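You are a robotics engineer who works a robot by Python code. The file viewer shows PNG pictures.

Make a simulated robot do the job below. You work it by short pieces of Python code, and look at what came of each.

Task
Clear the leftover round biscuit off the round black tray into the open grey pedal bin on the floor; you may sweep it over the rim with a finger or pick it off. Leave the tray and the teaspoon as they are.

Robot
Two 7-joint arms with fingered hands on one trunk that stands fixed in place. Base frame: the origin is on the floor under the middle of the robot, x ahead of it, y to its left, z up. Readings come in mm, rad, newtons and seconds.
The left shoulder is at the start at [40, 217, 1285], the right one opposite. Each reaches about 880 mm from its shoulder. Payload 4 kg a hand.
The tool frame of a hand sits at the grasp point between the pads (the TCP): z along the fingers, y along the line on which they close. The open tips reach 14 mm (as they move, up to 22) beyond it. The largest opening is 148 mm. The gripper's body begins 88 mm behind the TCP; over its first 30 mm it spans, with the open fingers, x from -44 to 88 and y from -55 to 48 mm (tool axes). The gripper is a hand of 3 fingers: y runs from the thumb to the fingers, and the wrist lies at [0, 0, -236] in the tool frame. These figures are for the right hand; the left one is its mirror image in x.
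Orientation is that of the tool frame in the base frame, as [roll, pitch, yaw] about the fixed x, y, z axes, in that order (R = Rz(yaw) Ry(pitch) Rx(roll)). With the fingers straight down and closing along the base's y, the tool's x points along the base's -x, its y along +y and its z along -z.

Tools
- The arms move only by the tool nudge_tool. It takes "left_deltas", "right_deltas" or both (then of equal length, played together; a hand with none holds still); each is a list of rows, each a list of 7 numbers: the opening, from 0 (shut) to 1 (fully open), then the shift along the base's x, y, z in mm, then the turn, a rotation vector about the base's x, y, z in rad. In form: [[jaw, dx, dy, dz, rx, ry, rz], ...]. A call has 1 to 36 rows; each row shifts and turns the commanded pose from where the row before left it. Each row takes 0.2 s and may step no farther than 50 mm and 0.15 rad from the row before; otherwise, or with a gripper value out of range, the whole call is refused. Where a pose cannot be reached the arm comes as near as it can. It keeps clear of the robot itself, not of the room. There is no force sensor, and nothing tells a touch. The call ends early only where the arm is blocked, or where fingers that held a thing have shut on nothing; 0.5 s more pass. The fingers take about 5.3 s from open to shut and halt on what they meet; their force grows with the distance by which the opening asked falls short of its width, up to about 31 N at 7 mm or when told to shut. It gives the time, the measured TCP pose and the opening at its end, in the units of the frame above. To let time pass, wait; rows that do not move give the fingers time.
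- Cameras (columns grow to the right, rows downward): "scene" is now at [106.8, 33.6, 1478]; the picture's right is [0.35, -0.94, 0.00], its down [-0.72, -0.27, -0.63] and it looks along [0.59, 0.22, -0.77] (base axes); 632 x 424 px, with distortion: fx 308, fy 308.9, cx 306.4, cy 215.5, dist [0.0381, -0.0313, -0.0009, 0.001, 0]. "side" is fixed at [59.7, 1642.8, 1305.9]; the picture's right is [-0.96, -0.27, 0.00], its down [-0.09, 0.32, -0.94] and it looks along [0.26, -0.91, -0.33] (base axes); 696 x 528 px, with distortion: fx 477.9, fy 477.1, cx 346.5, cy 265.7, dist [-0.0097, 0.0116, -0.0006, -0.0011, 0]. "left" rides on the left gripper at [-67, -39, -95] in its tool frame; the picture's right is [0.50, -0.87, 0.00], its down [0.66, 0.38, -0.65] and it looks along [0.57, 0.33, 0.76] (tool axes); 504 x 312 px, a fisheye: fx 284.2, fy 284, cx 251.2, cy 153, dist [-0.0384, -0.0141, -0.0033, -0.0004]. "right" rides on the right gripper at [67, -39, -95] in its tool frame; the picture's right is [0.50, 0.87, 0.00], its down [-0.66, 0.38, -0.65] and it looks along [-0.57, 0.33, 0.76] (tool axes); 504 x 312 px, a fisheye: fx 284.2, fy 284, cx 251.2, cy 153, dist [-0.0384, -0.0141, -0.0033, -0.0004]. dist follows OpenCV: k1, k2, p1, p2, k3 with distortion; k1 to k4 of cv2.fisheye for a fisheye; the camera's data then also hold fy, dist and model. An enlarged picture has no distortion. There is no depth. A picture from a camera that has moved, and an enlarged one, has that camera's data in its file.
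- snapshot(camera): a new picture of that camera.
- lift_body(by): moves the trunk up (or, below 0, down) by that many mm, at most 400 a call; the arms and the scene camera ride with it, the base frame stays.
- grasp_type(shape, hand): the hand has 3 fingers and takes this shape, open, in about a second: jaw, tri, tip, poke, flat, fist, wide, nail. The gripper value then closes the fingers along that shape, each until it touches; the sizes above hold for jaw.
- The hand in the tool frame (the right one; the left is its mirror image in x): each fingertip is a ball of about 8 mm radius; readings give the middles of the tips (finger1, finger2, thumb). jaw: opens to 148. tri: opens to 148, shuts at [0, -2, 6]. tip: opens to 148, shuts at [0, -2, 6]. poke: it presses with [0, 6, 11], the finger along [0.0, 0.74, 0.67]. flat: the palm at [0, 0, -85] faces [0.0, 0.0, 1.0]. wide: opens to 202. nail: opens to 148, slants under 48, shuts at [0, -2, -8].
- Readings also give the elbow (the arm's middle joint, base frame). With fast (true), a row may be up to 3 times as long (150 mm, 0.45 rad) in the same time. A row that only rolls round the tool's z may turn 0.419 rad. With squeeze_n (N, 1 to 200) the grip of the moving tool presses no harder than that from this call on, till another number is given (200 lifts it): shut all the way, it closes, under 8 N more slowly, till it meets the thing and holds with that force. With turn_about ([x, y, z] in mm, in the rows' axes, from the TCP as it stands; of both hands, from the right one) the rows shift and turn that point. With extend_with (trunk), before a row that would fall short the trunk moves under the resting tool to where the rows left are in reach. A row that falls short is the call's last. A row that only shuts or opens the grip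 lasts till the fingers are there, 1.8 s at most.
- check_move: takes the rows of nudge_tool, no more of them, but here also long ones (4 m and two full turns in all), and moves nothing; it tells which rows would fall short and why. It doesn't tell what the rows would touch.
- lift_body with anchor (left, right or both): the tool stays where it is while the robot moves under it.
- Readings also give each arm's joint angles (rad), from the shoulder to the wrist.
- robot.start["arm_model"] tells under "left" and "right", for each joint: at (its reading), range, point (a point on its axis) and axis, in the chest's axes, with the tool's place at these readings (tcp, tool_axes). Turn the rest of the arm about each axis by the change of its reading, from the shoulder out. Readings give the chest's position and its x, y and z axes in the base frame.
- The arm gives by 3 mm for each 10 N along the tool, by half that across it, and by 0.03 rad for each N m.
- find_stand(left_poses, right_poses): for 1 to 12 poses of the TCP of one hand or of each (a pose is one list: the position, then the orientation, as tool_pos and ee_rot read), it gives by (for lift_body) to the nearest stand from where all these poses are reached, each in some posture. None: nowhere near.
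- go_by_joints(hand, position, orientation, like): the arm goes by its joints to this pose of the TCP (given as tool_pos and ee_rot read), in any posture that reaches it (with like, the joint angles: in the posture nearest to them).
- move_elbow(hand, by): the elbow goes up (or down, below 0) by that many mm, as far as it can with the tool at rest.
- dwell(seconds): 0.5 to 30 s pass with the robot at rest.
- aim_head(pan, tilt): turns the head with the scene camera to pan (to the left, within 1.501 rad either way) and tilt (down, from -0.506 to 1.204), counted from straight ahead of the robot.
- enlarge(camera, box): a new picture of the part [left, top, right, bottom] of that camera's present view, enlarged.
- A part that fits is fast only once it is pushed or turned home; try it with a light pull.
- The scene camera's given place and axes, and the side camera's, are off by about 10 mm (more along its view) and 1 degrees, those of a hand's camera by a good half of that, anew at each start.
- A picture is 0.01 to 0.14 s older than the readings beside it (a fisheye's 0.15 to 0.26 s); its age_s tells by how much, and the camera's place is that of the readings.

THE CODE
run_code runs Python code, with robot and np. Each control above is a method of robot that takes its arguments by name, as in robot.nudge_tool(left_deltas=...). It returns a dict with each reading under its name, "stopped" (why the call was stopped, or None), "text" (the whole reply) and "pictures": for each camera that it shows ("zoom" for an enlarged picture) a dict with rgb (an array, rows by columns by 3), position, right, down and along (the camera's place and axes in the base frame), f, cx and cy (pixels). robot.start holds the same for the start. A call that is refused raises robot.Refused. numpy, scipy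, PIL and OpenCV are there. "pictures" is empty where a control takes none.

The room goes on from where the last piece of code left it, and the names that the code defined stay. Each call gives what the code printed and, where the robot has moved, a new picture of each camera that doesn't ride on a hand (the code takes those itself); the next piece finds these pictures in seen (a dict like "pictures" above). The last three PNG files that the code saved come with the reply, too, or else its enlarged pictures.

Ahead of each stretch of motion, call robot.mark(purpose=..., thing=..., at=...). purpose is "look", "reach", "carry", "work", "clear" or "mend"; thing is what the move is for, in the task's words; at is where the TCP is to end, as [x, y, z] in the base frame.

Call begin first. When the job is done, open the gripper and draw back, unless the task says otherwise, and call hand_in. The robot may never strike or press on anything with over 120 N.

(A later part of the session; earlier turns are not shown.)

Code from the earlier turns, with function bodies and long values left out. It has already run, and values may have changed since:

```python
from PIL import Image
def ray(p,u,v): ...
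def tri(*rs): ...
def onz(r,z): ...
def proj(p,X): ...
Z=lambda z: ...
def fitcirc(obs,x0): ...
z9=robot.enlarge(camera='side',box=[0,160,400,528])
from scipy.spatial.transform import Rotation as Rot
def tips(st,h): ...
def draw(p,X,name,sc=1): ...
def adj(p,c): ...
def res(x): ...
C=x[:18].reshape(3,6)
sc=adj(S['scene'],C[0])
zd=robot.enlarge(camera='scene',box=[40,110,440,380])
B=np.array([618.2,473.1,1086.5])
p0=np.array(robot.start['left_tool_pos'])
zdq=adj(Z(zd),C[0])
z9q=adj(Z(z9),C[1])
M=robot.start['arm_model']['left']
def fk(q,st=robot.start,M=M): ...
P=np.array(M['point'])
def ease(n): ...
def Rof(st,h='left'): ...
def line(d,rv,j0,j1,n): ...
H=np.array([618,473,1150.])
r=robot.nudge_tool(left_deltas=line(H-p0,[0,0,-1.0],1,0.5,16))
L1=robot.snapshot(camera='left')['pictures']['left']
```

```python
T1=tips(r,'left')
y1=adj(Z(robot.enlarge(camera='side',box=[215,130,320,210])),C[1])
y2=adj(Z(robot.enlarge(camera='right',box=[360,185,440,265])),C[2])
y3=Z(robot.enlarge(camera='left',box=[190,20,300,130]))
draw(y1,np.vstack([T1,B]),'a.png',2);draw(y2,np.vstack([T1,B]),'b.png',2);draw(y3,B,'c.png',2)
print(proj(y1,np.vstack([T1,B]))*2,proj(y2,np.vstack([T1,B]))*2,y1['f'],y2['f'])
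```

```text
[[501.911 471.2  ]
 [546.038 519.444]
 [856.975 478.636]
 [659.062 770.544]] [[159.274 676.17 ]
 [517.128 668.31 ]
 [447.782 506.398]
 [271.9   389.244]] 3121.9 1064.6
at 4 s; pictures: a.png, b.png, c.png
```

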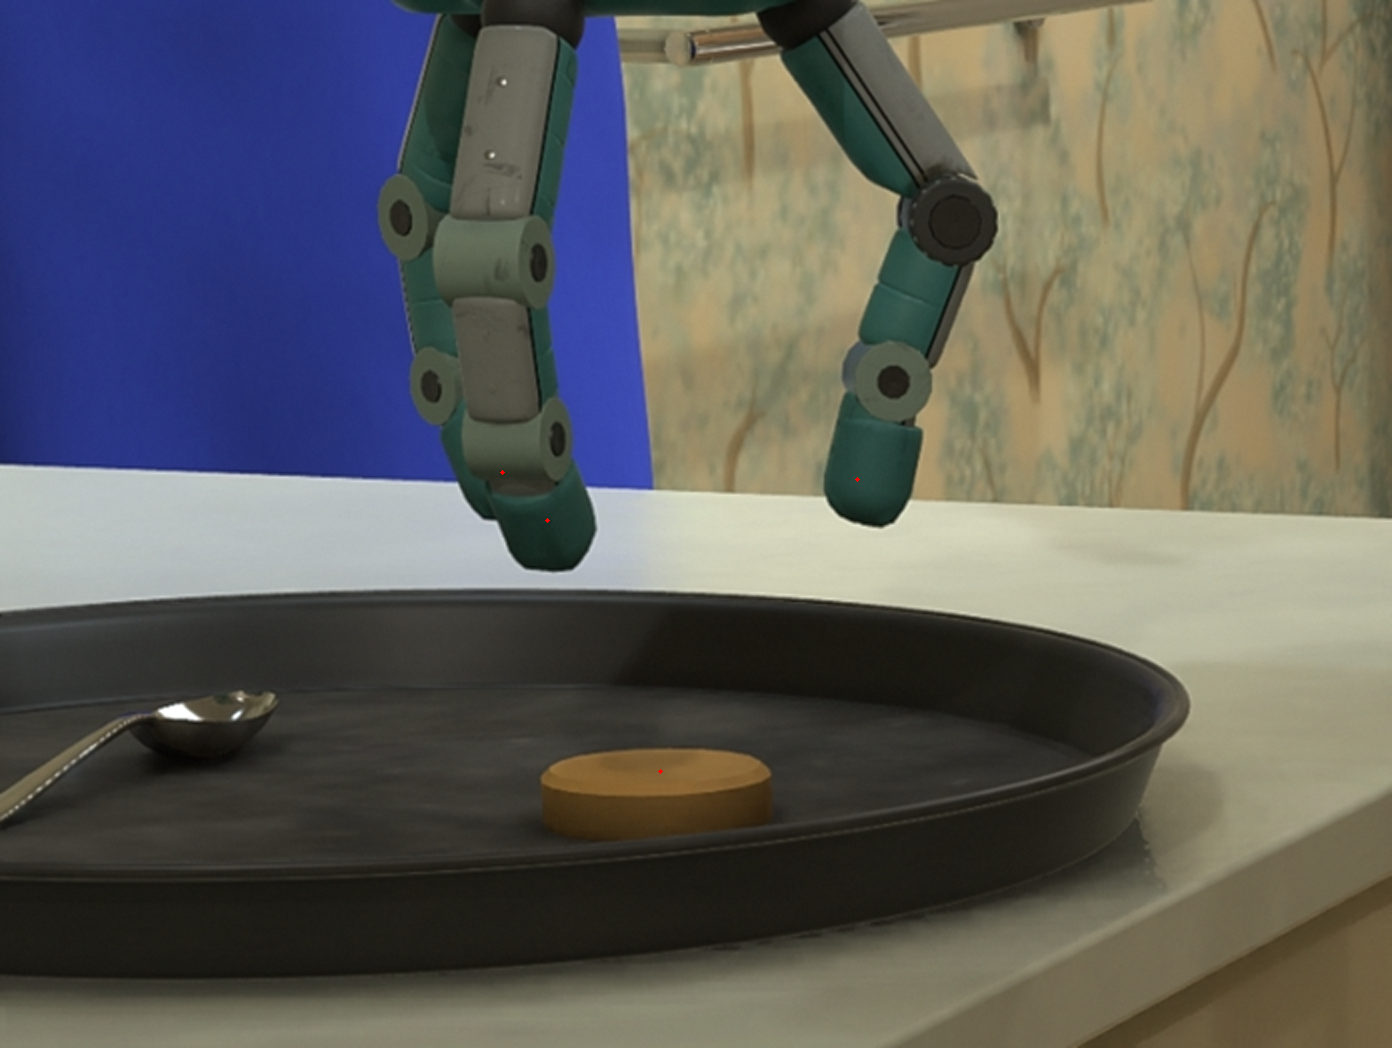

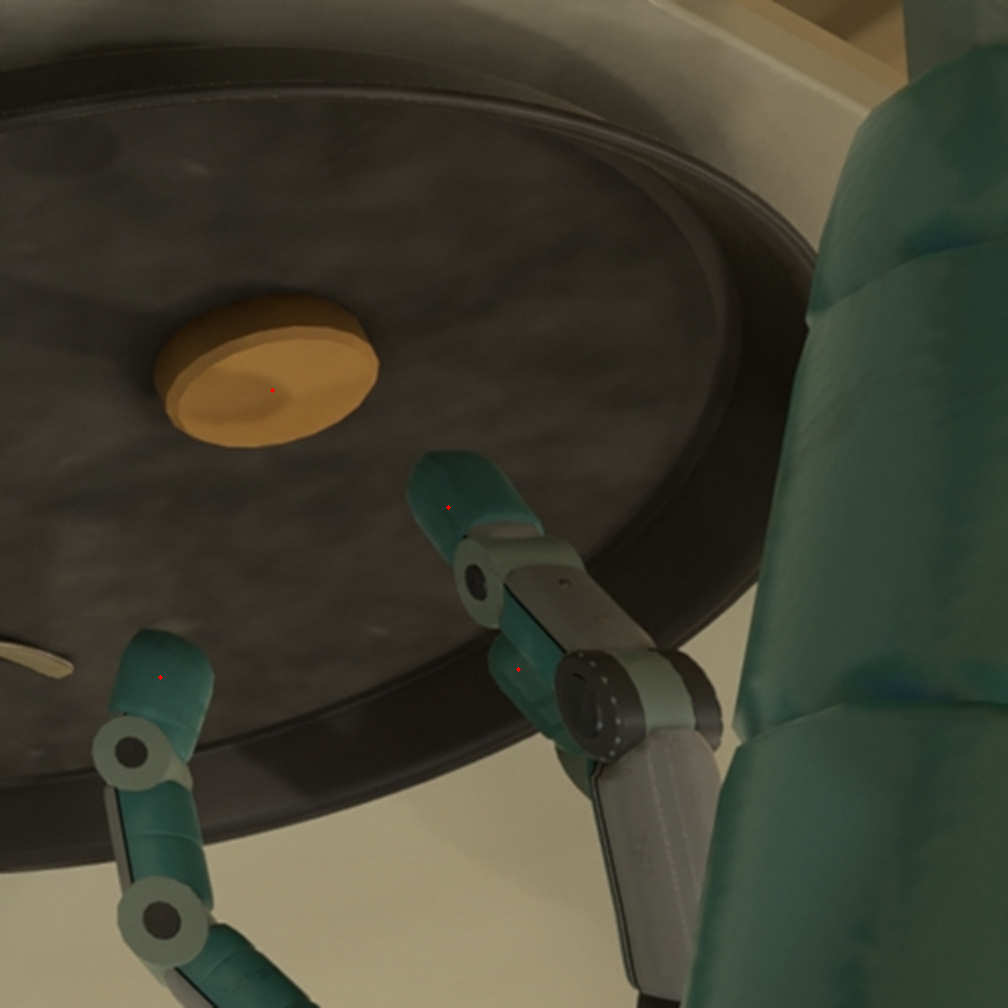

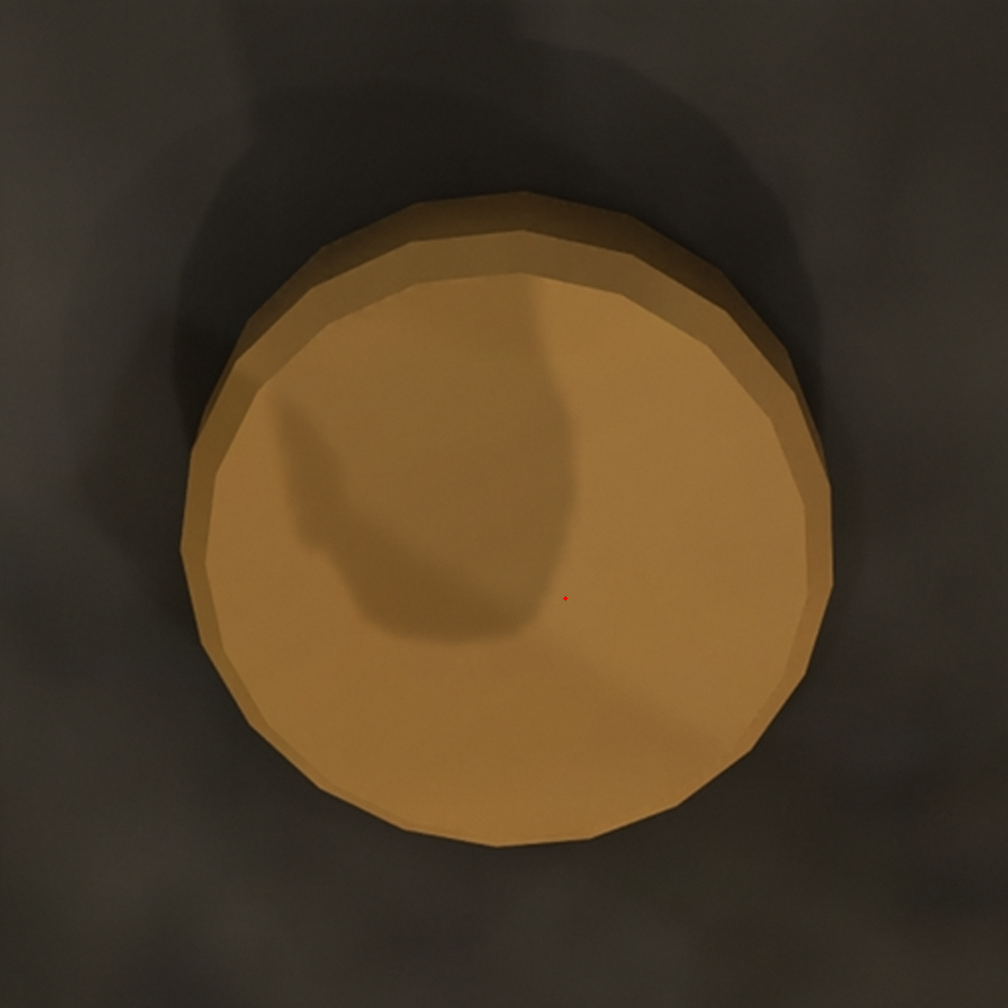

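```python
robot.mark(purpose='reach',thing='round biscuit',at=[620,473,1091])
r=robot.nudge_tool(left_deltas=line([0,0,-58],[0,0,0],0.5,0.42,7))
print(r['text'])
def look():
    y1=adj(Z(robot.enlarge(camera='side',box=[215,140,320,220])),C[1])
    y2=adj(Z(robot.enlarge(camera='right',box=[355,190,425,260])),C[2])
    L=robot.snapshot(camera='left')['pictures']['left']
    T1=tips(r,'left');print(T1)
    draw(y1,np.vstack([T1,B]),'a.png',2);draw(y2,np.vstack([T1,B]),'b.png',2);draw(L,None,'c.png',2)
look()
```

```text
t: 6.8
left_tool_pos: [614.2, 472.5, 1093.0]
left_ee_rot: [-3.14, 0.0, 2.145]
left_grip_width: 61.6
left_shape: jaw
left_fingertips: [[-33.9, 20.1, 6.4], [32.9, 19.6, 6.0], [0.3, -38.8, 6.1]]
left_joint angles: [1.539, 0.127, 1.213, 0.721, 1.077, 2.225, 2.112]
left_elbow: [397.7, 291.9, 1283.5]
right_tool_pos: [446.0, 74.0, 1291.1]
right_ee_rot: [-3.141, -0.004, 3.14]
right_grip_width: 147.6
right_shape: jaw
right_fingertips: [[70.9, 41.3, 6.2], [-71.3, 41.3, 5.9], [0.3, -81.5, 6.4]]
right_joint angles: [2.011, -0.009, -1.391, 1.3, -2.04, 2.328, 2.115]
right_elbow: [369.8, -182.9, 1446.3]
left joints allow a turn about the tool's z of: [5.585, -0.873]
trunk travel left (down, up): [-454.0, 52.0]
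chest position: [6.5, 1.4, 1283.1]
chest axes: [[1.0, 0.0, -0.0053], [0.0, 1.0, -0.0013], [0.0053, 0.0013, 1.0]]
head pan, tilt: [0.361, 0.878]
[[ 649.481  454.949 1086.568]
 [ 612.778  510.765 1086.969]
 [ 581.451  451.672 1086.962]]
at 7 s; pictures: scene, side, a.png, b.png, c.png
```

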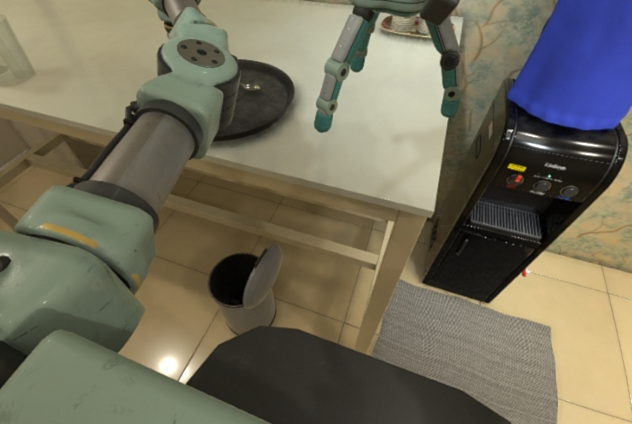

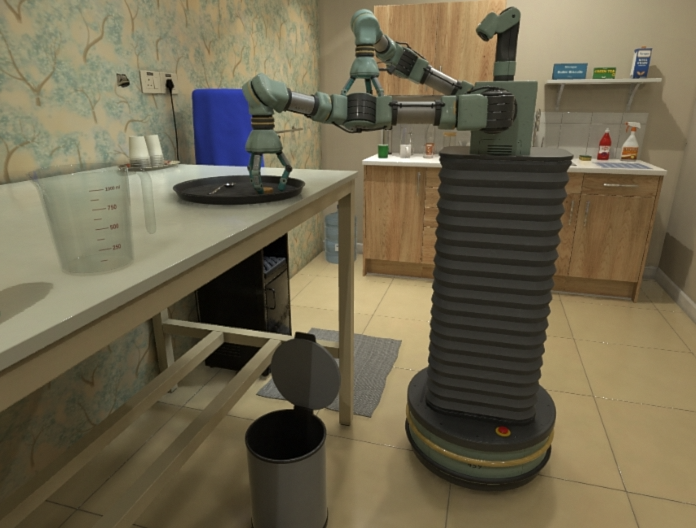

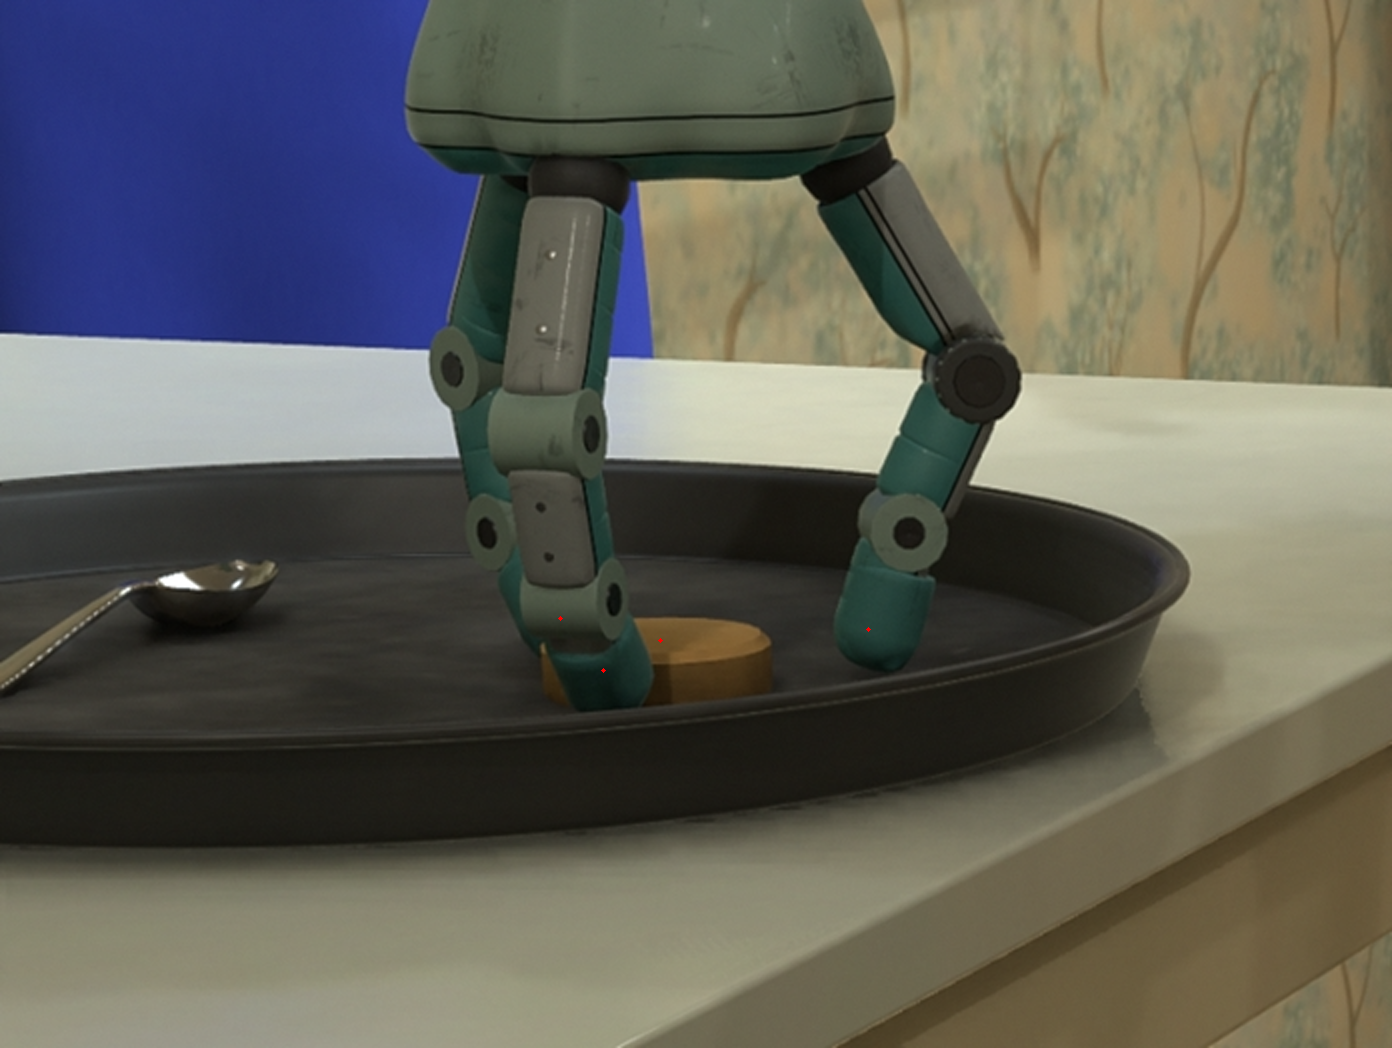

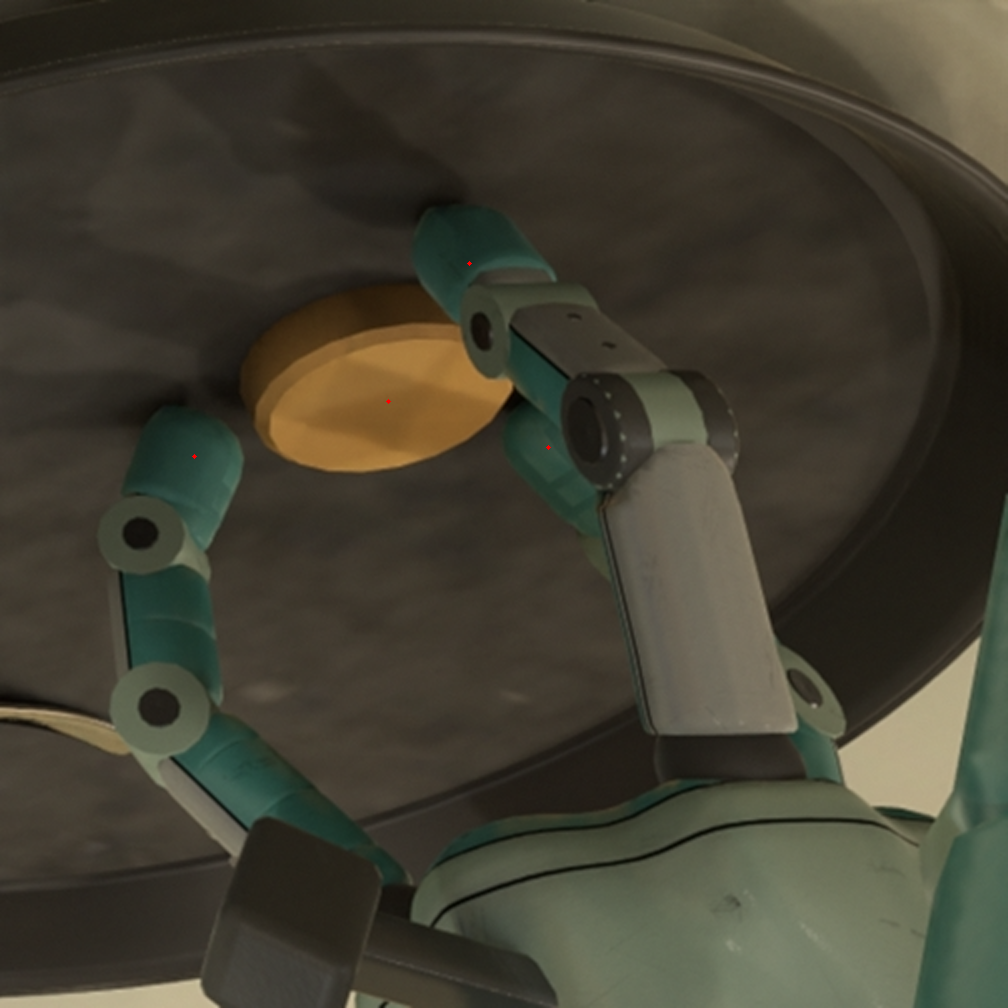

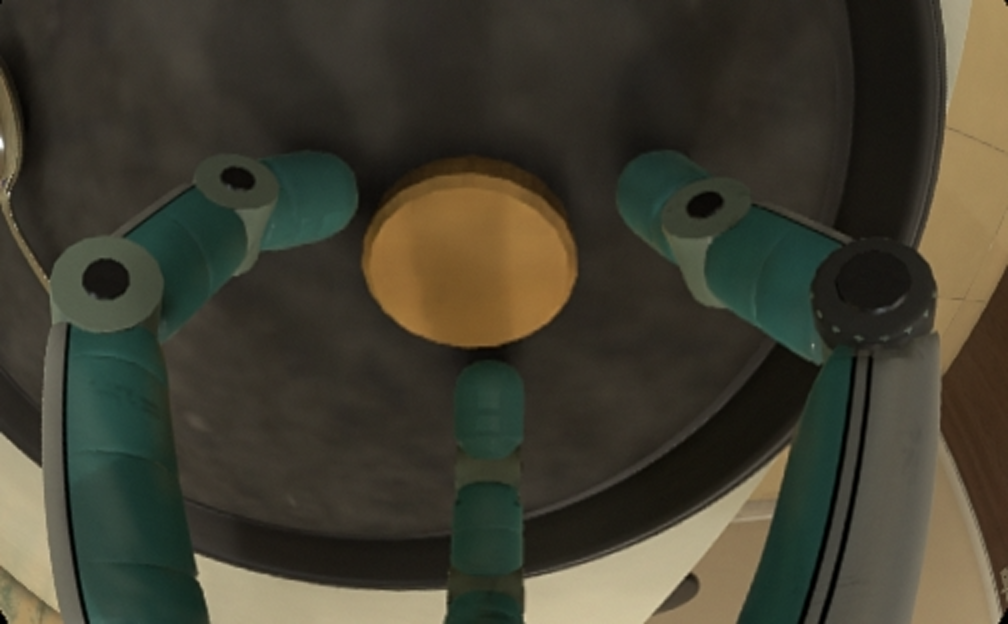

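```python
robot.mark(purpose='reach',thing='round biscuit',at=[619,474,1090])
r=robot.nudge_tool(left_deltas=[[0.41,2.5,0.6,-1.5,0,0,0],[0.39,2,0.6,-1.2,0,0,0],[0,0,0,0,0,0,0]],squeeze_n=8)
print(r['text']);look()
```

```text
t: 8.7
left_tool_pos: [620.1, 472.0, 1090.8]
left_ee_rot: [-3.14, -0.002, 2.145]
left_grip_width: 42.2
left_shape: jaw
left_fingertips: [[-25.4, 14.9, 5.5], [25.8, 15.4, 6.4], [0.3, -27.8, 6.2]]
left_joint angles: [1.543, 0.154, 1.204, 0.653, 1.107, 2.206, 2.166]
left_elbow: [398.2, 299.0, 1282.8]
right_tool_pos: [446.1, 74.4, 1291.0]
right_ee_rot: [-3.141, -0.004, 3.14]
right_grip_width: 147.6
right_shape: jaw
right_fingertips: [[70.9, 41.3, 6.2], [-71.3, 41.3, 5.9], [0.3, -81.5, 6.4]]
right_joint angles: [2.011, -0.009, -1.391, 1.3, -2.04, 2.328, 2.114]
right_elbow: [369.8, -182.9, 1446.3]
left joints allow a turn about the tool's z of: [5.585, -0.873]
trunk travel left (down, up): [-454.0, 52.0]
chest position: [6.5, 1.7, 1283.1]
chest axes: [[1.0, 0.0, -0.0053], [0.0, 1.0, -0.0016], [0.0053, 0.0016, 1.0]]
head pan, tilt: [0.361, 0.878]
[[ 646.393  458.771 1085.225]
 [ 619.001  502.032 1084.427]
 [ 596.581  457.157 1084.645]]
at 9 s; pictures: scene, side, a.png, b.png, c.png
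```

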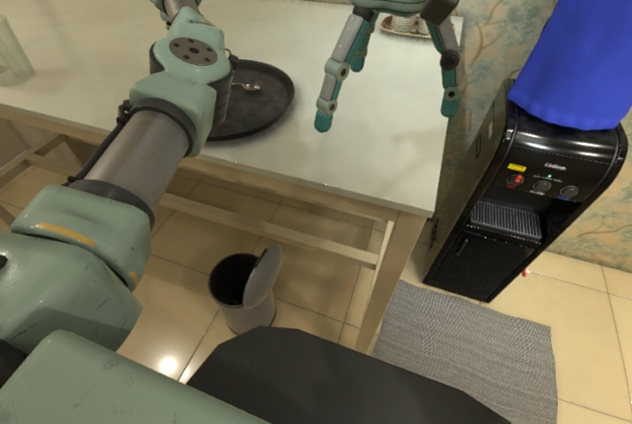

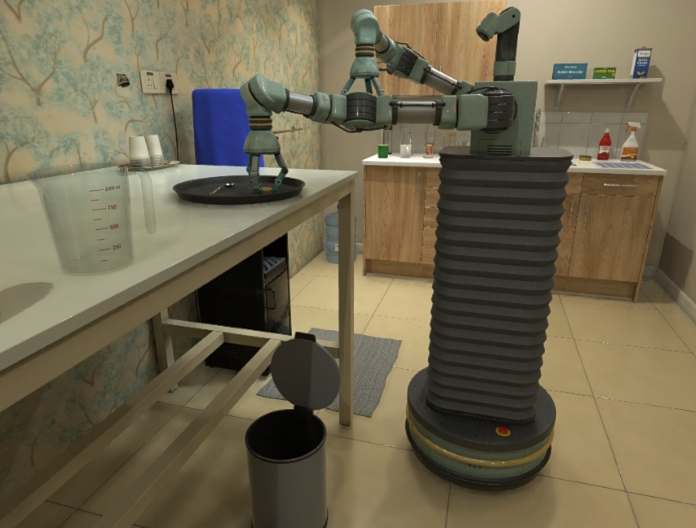

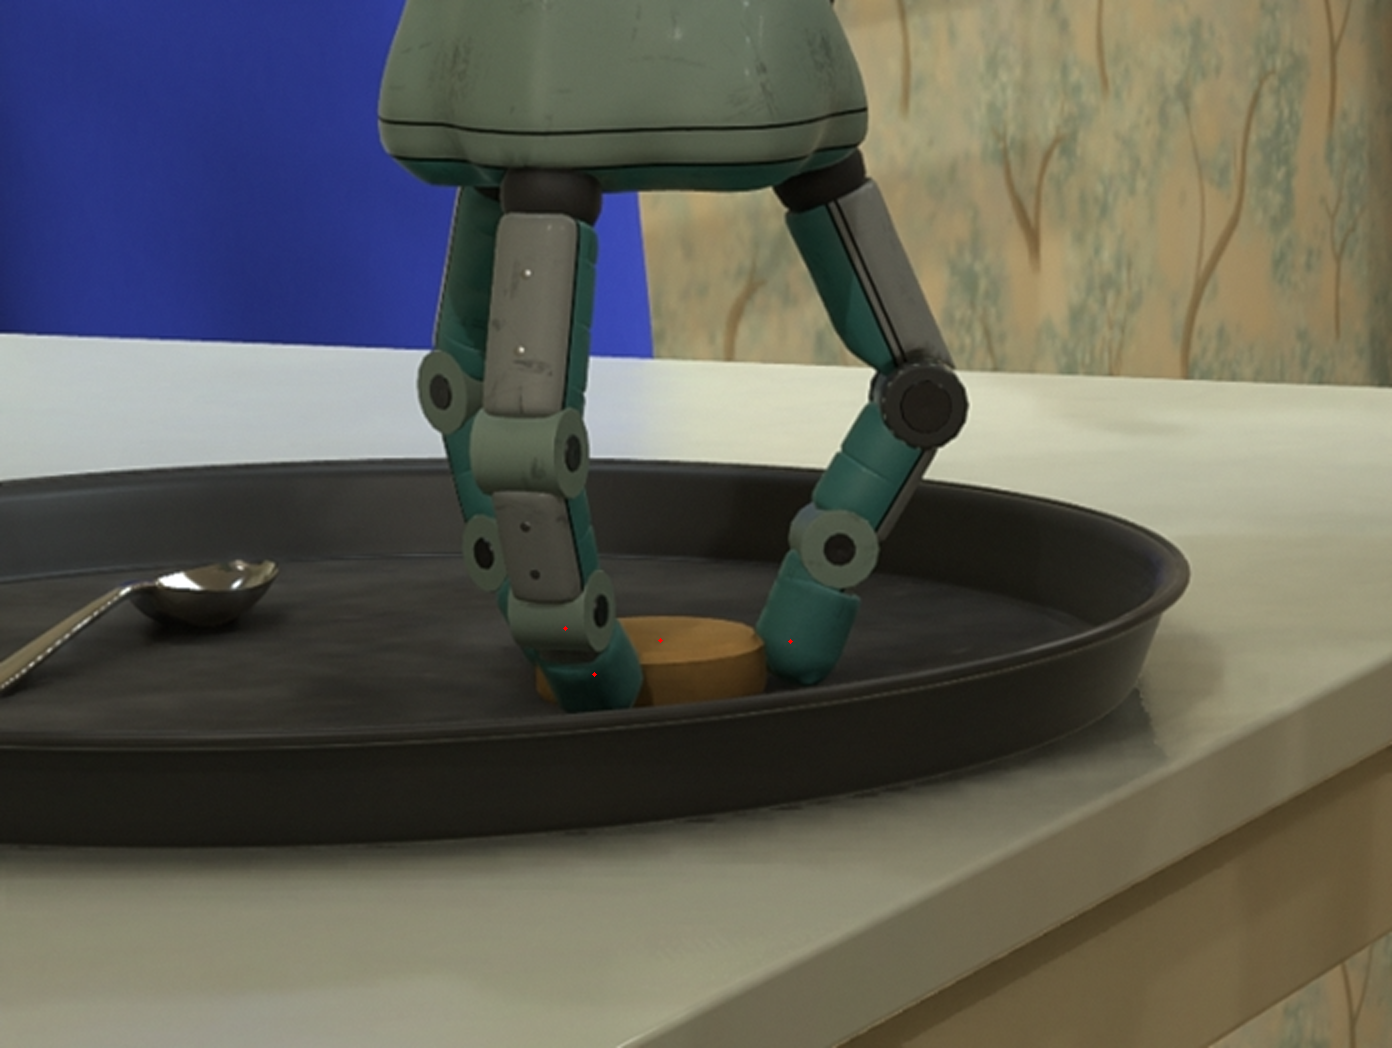

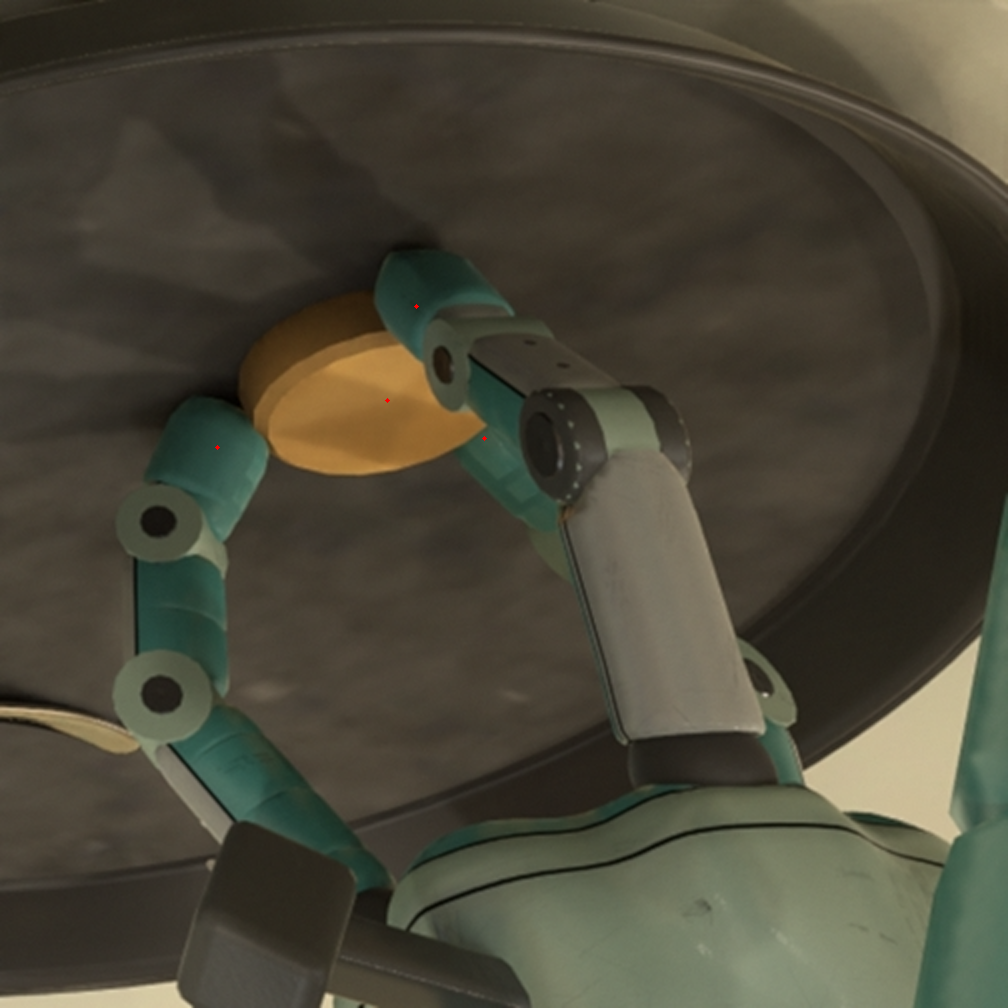

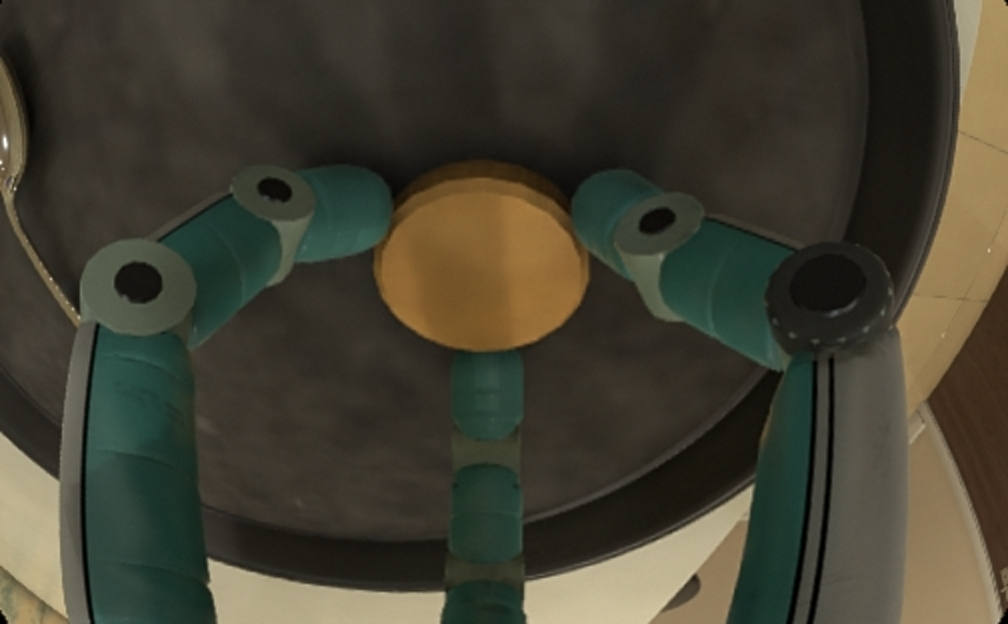

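```python
G0=Z(robot.enlarge(camera='left',box=[160,60,320,200]))
robot.mark(purpose='carry',thing='round biscuit',at=[615,474,1135])
r=robot.nudge_tool(left_deltas=[[0,0,0,4,0,0,0],[0,0,0,8,0,0,0],[0,0,0,12,0,0,0],[0,-2,0,12,0,0,0],[0,-3,1,9,0,0,0]])
print(r['text']);look()
G1=Z(robot.enlarge(camera='left',box=[160,60,320,200]))
Image.fromarray(np.hstack([G0['rgb'],G1['rgb']])).save('c.png')
```

```text
t: 10.2
left_tool_pos: [616.4, 472.4, 1136.1]
left_ee_rot: [-3.14, 0.0, 2.145]
left_grip_width: 42.4
left_shape: jaw
left_fingertips: [[-25.4, 14.9, 5.5], [25.8, 15.4, 6.4], [0.3, -27.8, 6.2]]
left_joint angles: [1.618, 0.161, 1.187, 0.639, 1.005, 2.307, 2.096]
left_elbow: [395.1, 302.0, 1310.6]
right_tool_pos: [445.9, 74.2, 1291.2]
right_ee_rot: [-3.141, -0.004, 3.14]
right_grip_width: 147.6
right_shape: jaw
right_fingertips: [[70.9, 41.3, 6.2], [-71.3, 41.3, 5.9], [0.3, -81.5, 6.4]]
right_joint angles: [2.011, -0.009, -1.391, 1.3, -2.04, 2.328, 2.114]
right_elbow: [369.8, -182.9, 1446.3]
left joints allow a turn about the tool's z of: [5.585, -0.873]
trunk travel left (down, up): [-454.0, 52.0]
chest position: [6.3, 1.6, 1283.1]
chest axes: [[1.0, 0.0, -0.0052], [0.0, 1.0, -0.0015], [0.0052, 0.0015, 1.0]]
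head pan, tilt: [0.361, 0.878]
[[ 642.699  459.162 1130.576]
 [ 615.308  502.422 1129.675]
 [ 592.887  457.547 1129.944]]
at 10 s; pictures: scene, side, a.png, b.png, c.png
```

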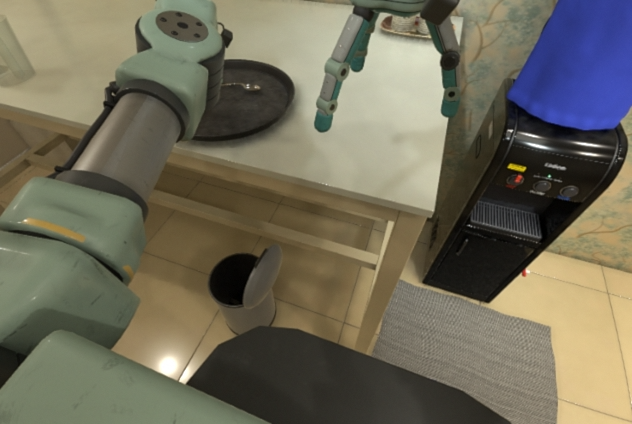

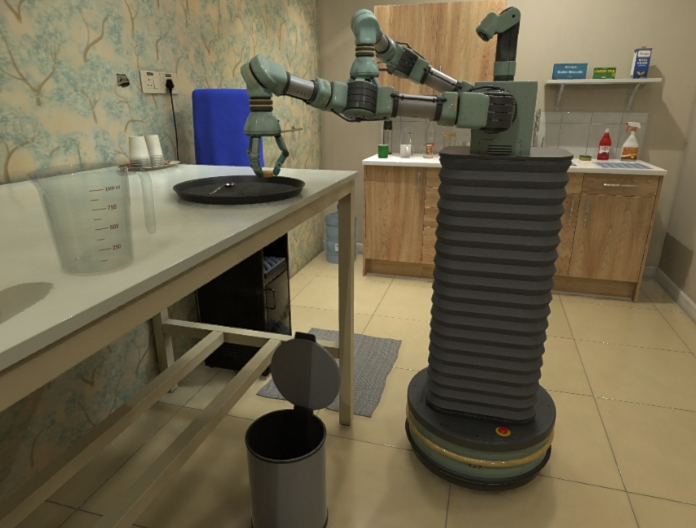

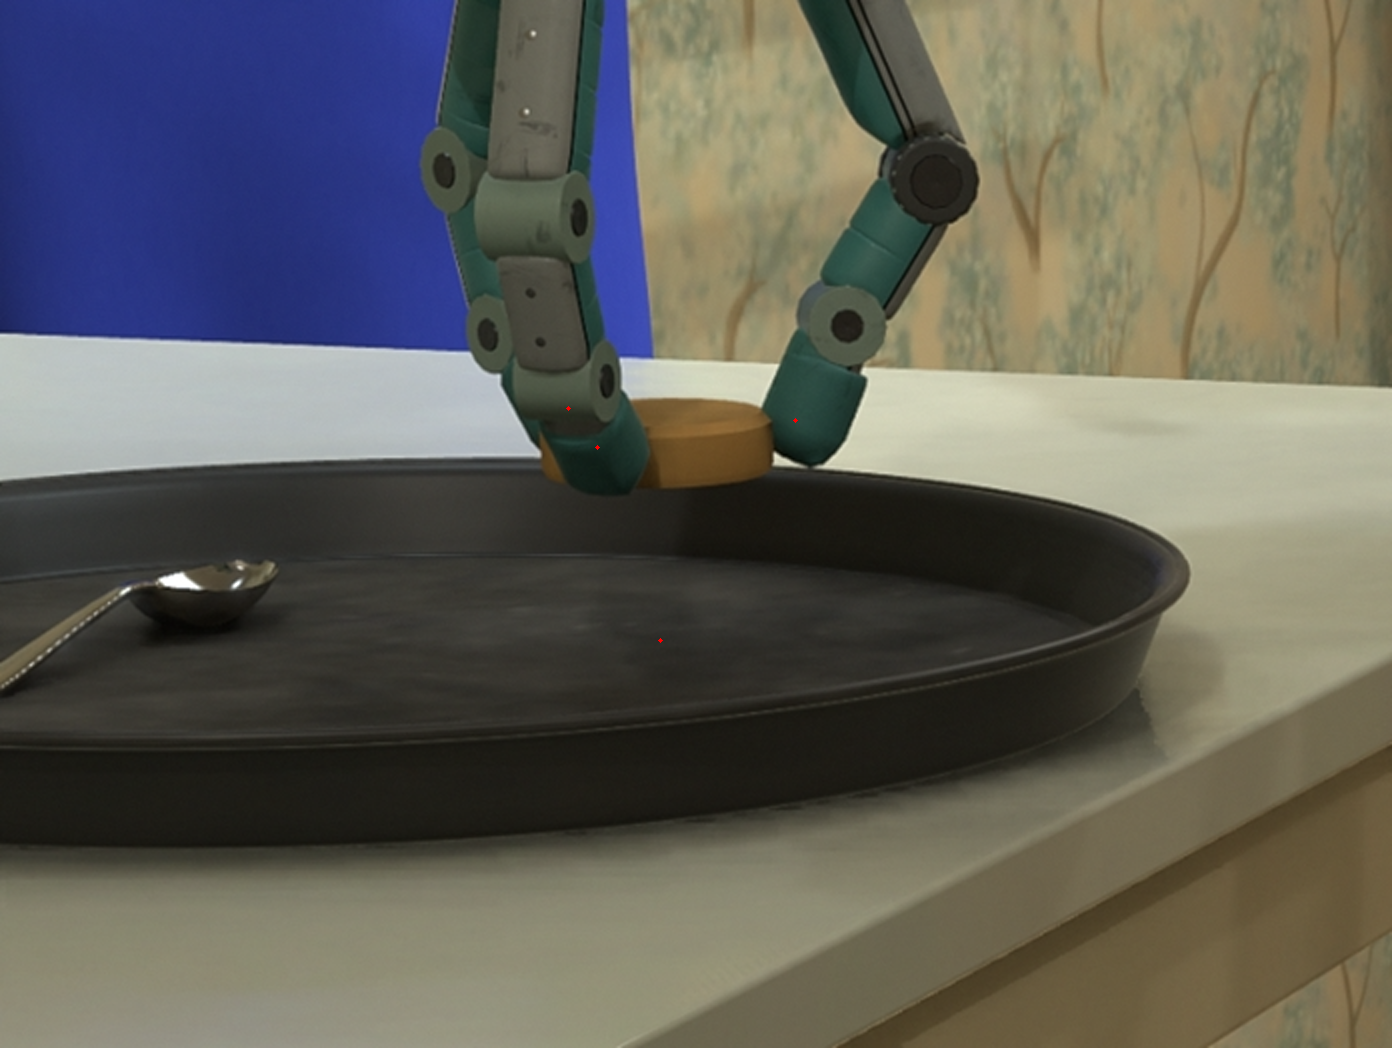

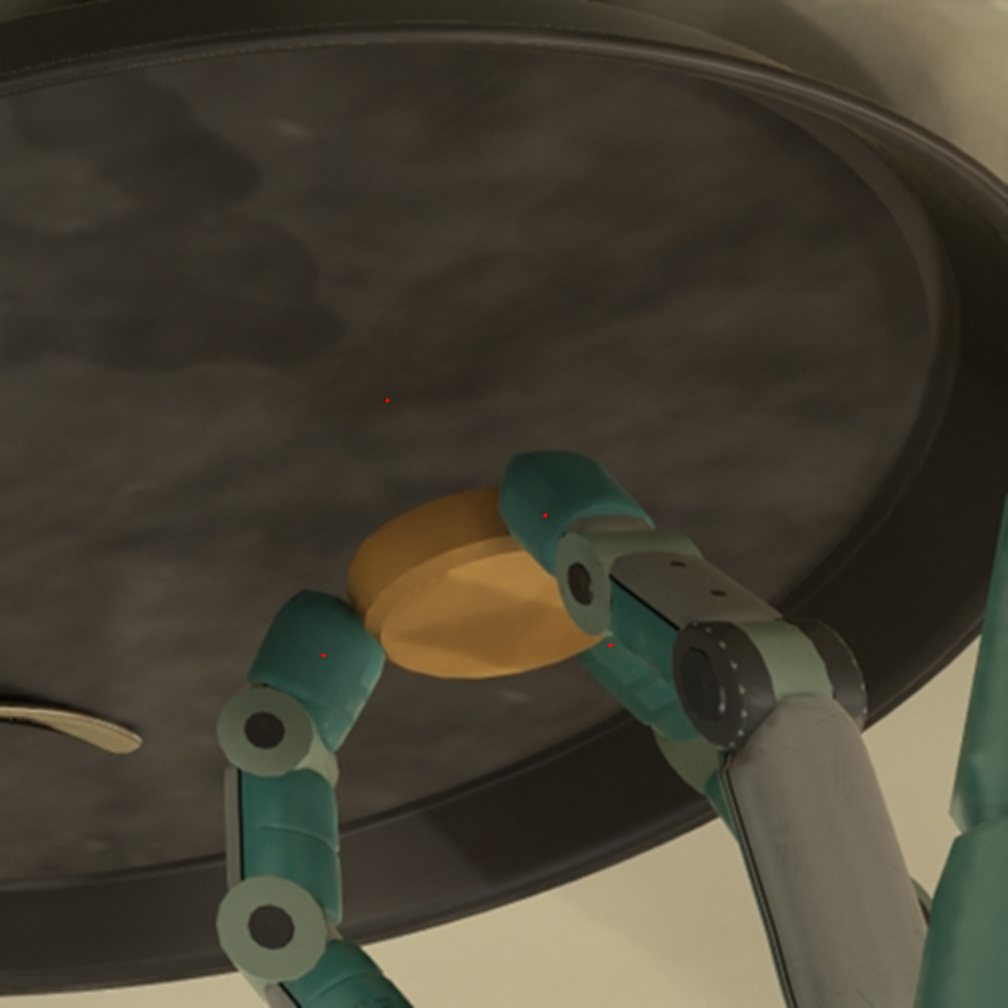

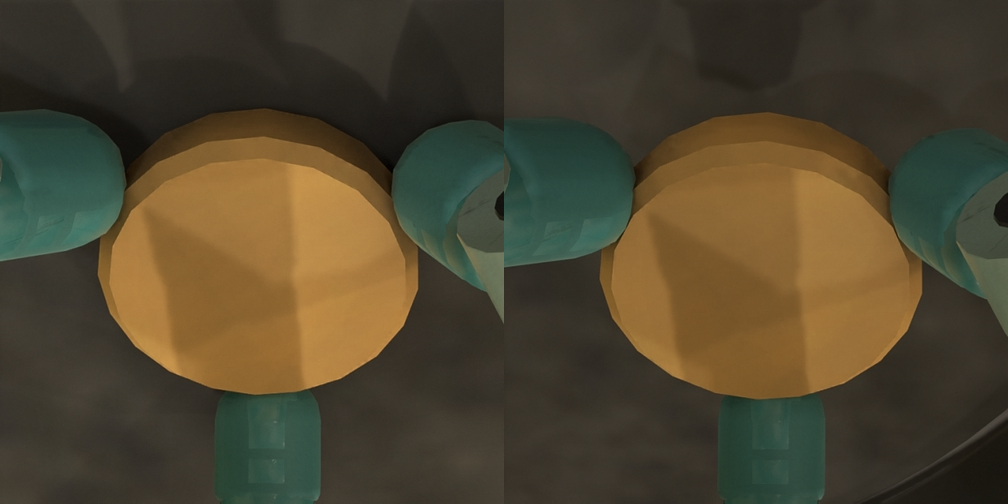

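```python
c=robot.check_move(left_deltas=[[0,-216,62,0,0,-0.4,0],[0,60,5,-200,0,0,0],[0,100,0,-100,0,0,0],[0,0,0,-55,0,0,0]],right_deltas=[[1,-100,-20,0,0,0,0]]+[[1,0,0,0,0,0,0]]*3)
print(c['text'])
if c['text'].startswith('every row'):
    robot.mark(purpose='carry',thing='round biscuit',at=[400,535,1136])
    r=robot.nudge_tool(left_deltas=line([-216,62,0],[0,-0.4,0],0,0,11),right_deltas=line([-100,-20,0],[0,0,0],1,1,11))
    print(r['text'])
    L=robot.snapshot(camera='left')['pictures']['left'];draw(L,None,'c.png',2)
    print(tips(r,'left'),tips(r,'right'))
    print(fk(r['left_joint angles'],r)[2]);print(fk(r['right_joint angles'],r,robot.start['arm_model']['right'])[2])
    print('dispenser foot',onz(ray(sc,490,302),0),onz(ray(sc,423,283),0))
```

```text
every row is in reach
left fingertips at the last pose, as now bent (base frame): [[586.0, 527.0, 786.0], [561.0, 569.0, 774.0], [540.0, 525.0, 765.0]]
right fingertips at the last pose, as now bent (base frame): [[274.0, 95.0, 1286.0], [416.0, 95.0, 1286.0], [345.0, -28.0, 1286.0]]
t: 11.7
left_tool_pos: [497.6, 507.0, 1134.1]
left_ee_rot: [2.96, 0.117, 2.13]
left_grip_width: 26.5
left_shape: jaw
left_fingertips: [[-17.5, 11.2, 5.1], [16.7, 10.4, 6.5], [-0.2, -21.2, 6.1]]
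left_joint angles: [1.635, -0.035, 1.377, 1.573, 0.96, 2.19, 1.435]
left_elbow: [402.2, 233.8, 1310.0]
right_tool_pos: [392.6, 63.4, 1290.9]
right_ee_rot: [-3.141, -0.002, 3.14]
right_grip_width: 147.6
right_shape: jaw
right_fingertips: [[70.9, 41.3, 6.2], [-71.3, 41.3, 5.9], [0.3, -81.5, 6.4]]
right_joint angles: [1.995, 0.042, -1.295, 1.536, -2.019, 2.351, 2.309]
right_elbow: [370.4, -201.8, 1438.6]
left joints allow a turn about the tool's z of: [5.585, -1.92]
right joints allow a turn about the tool's z of: [1.047, -5.236]
trunk travel left (down, up): [-451.0, 55.0]
chest position: [5.6, 1.6, 1280.7]
chest axes: [[1.0, -0.0001, -0.004], [0.0001, 1.0, -0.0014], [0.004, 0.0014, 1.0]]
head pan, tilt: [0.363, 0.878]
stopped in row 6 (left hand): the held thing left the tool; the commanded pose is now the measured one
[[ 517.124  498.303 1133.17 ]
 [ 498.747  526.662 1127.667]
 [ 481.573  495.382 1124.362]] [[ 321.754  104.809 1284.817]
 [ 463.954  104.583 1284.833]
 [ 392.157  -18.103 1284.549]]
[[  40.42   145.398 1281.659]
 [  40.411  215.498 1281.665]
 [ 149.67   211.629 1288.755]
 [ 405.246  232.122 1310.998]
 [ 437.053  318.259 1330.284]
 [ 440.841  503.557 1367.163]
 [ 452.892  503.555 1313.497]]
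[[  40.388 -147.403 1281.469]
 [  40.379 -217.603 1281.368]
 [ 140.112 -222.187 1326.466]
 [ 370.649 -204.132 1439.634]
 [ 394.239 -121.144 1476.553]
 [ 386.048   59.953 1529.328]
 [ 386.247   60.147 1474.326]]
dispenser foot [1035.271 -572.031    0.   ] [1024.757 -250.533   -0.   ]
at 12 s; pictures: scene, side, c.png
```

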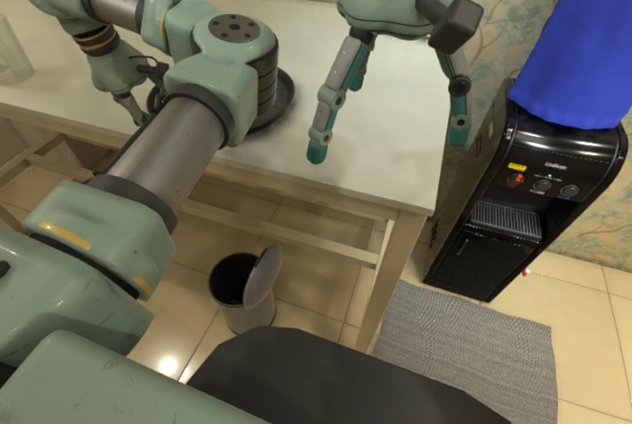

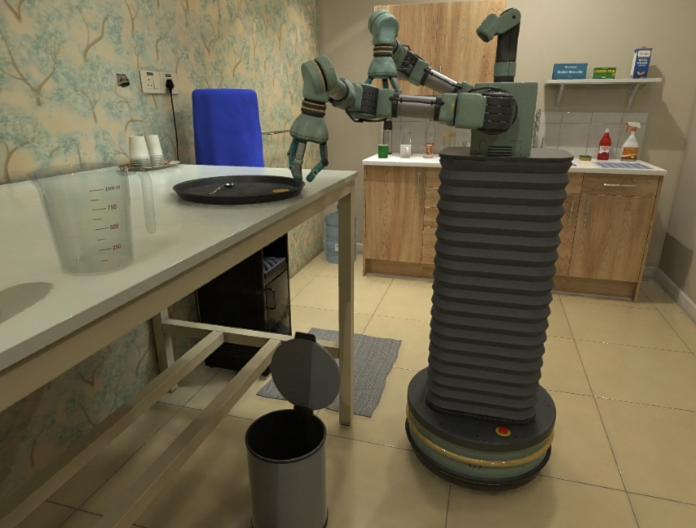

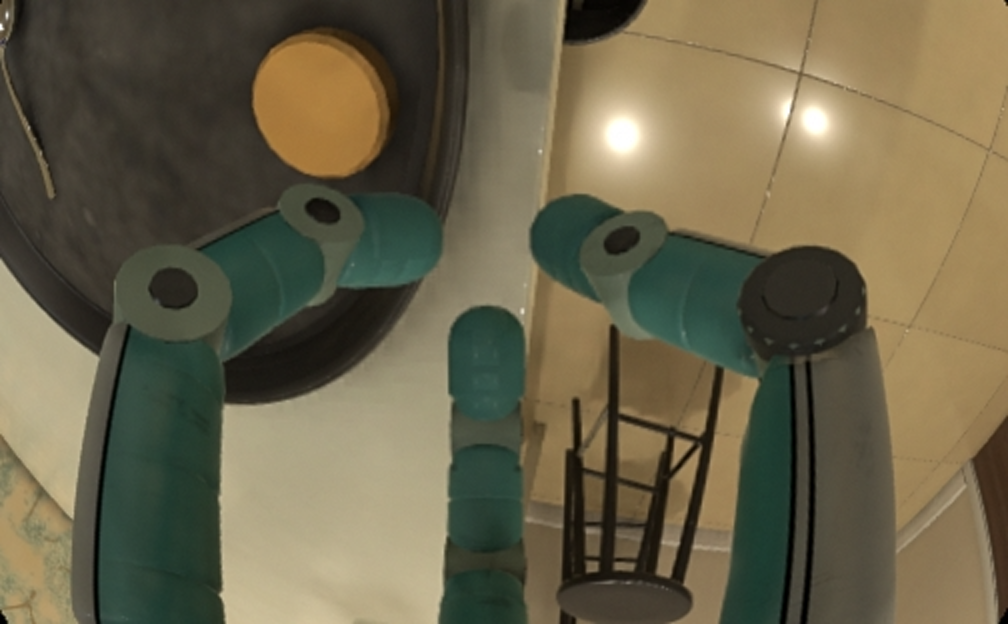

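```python
y1=adj(Z(robot.enlarge(camera='side',box=[240,140,340,215])),C[1])
y3=Z(robot.enlarge(camera='left',box=[100,0,260,130]))
Rr=robot.snapshot(camera='right')['pictures']['right']
uv=proj(Rr,[565,480,1086])[0];print(uv)
y2=adj(Z(robot.enlarge(camera='right',box=[int(uv[0]-40),int(uv[1]-40),int(uv[0]+40),int(uv[1]+40)])),C[2])
draw(y1,tips(r,'left'),'a.png',2);draw(y2,tips(r,'left'),'b.png',2);draw(y3,None,'c.png',2)
```

```text
[387.165 220.472]
at 12 s; pictures: a.png, b.png, c.png
```

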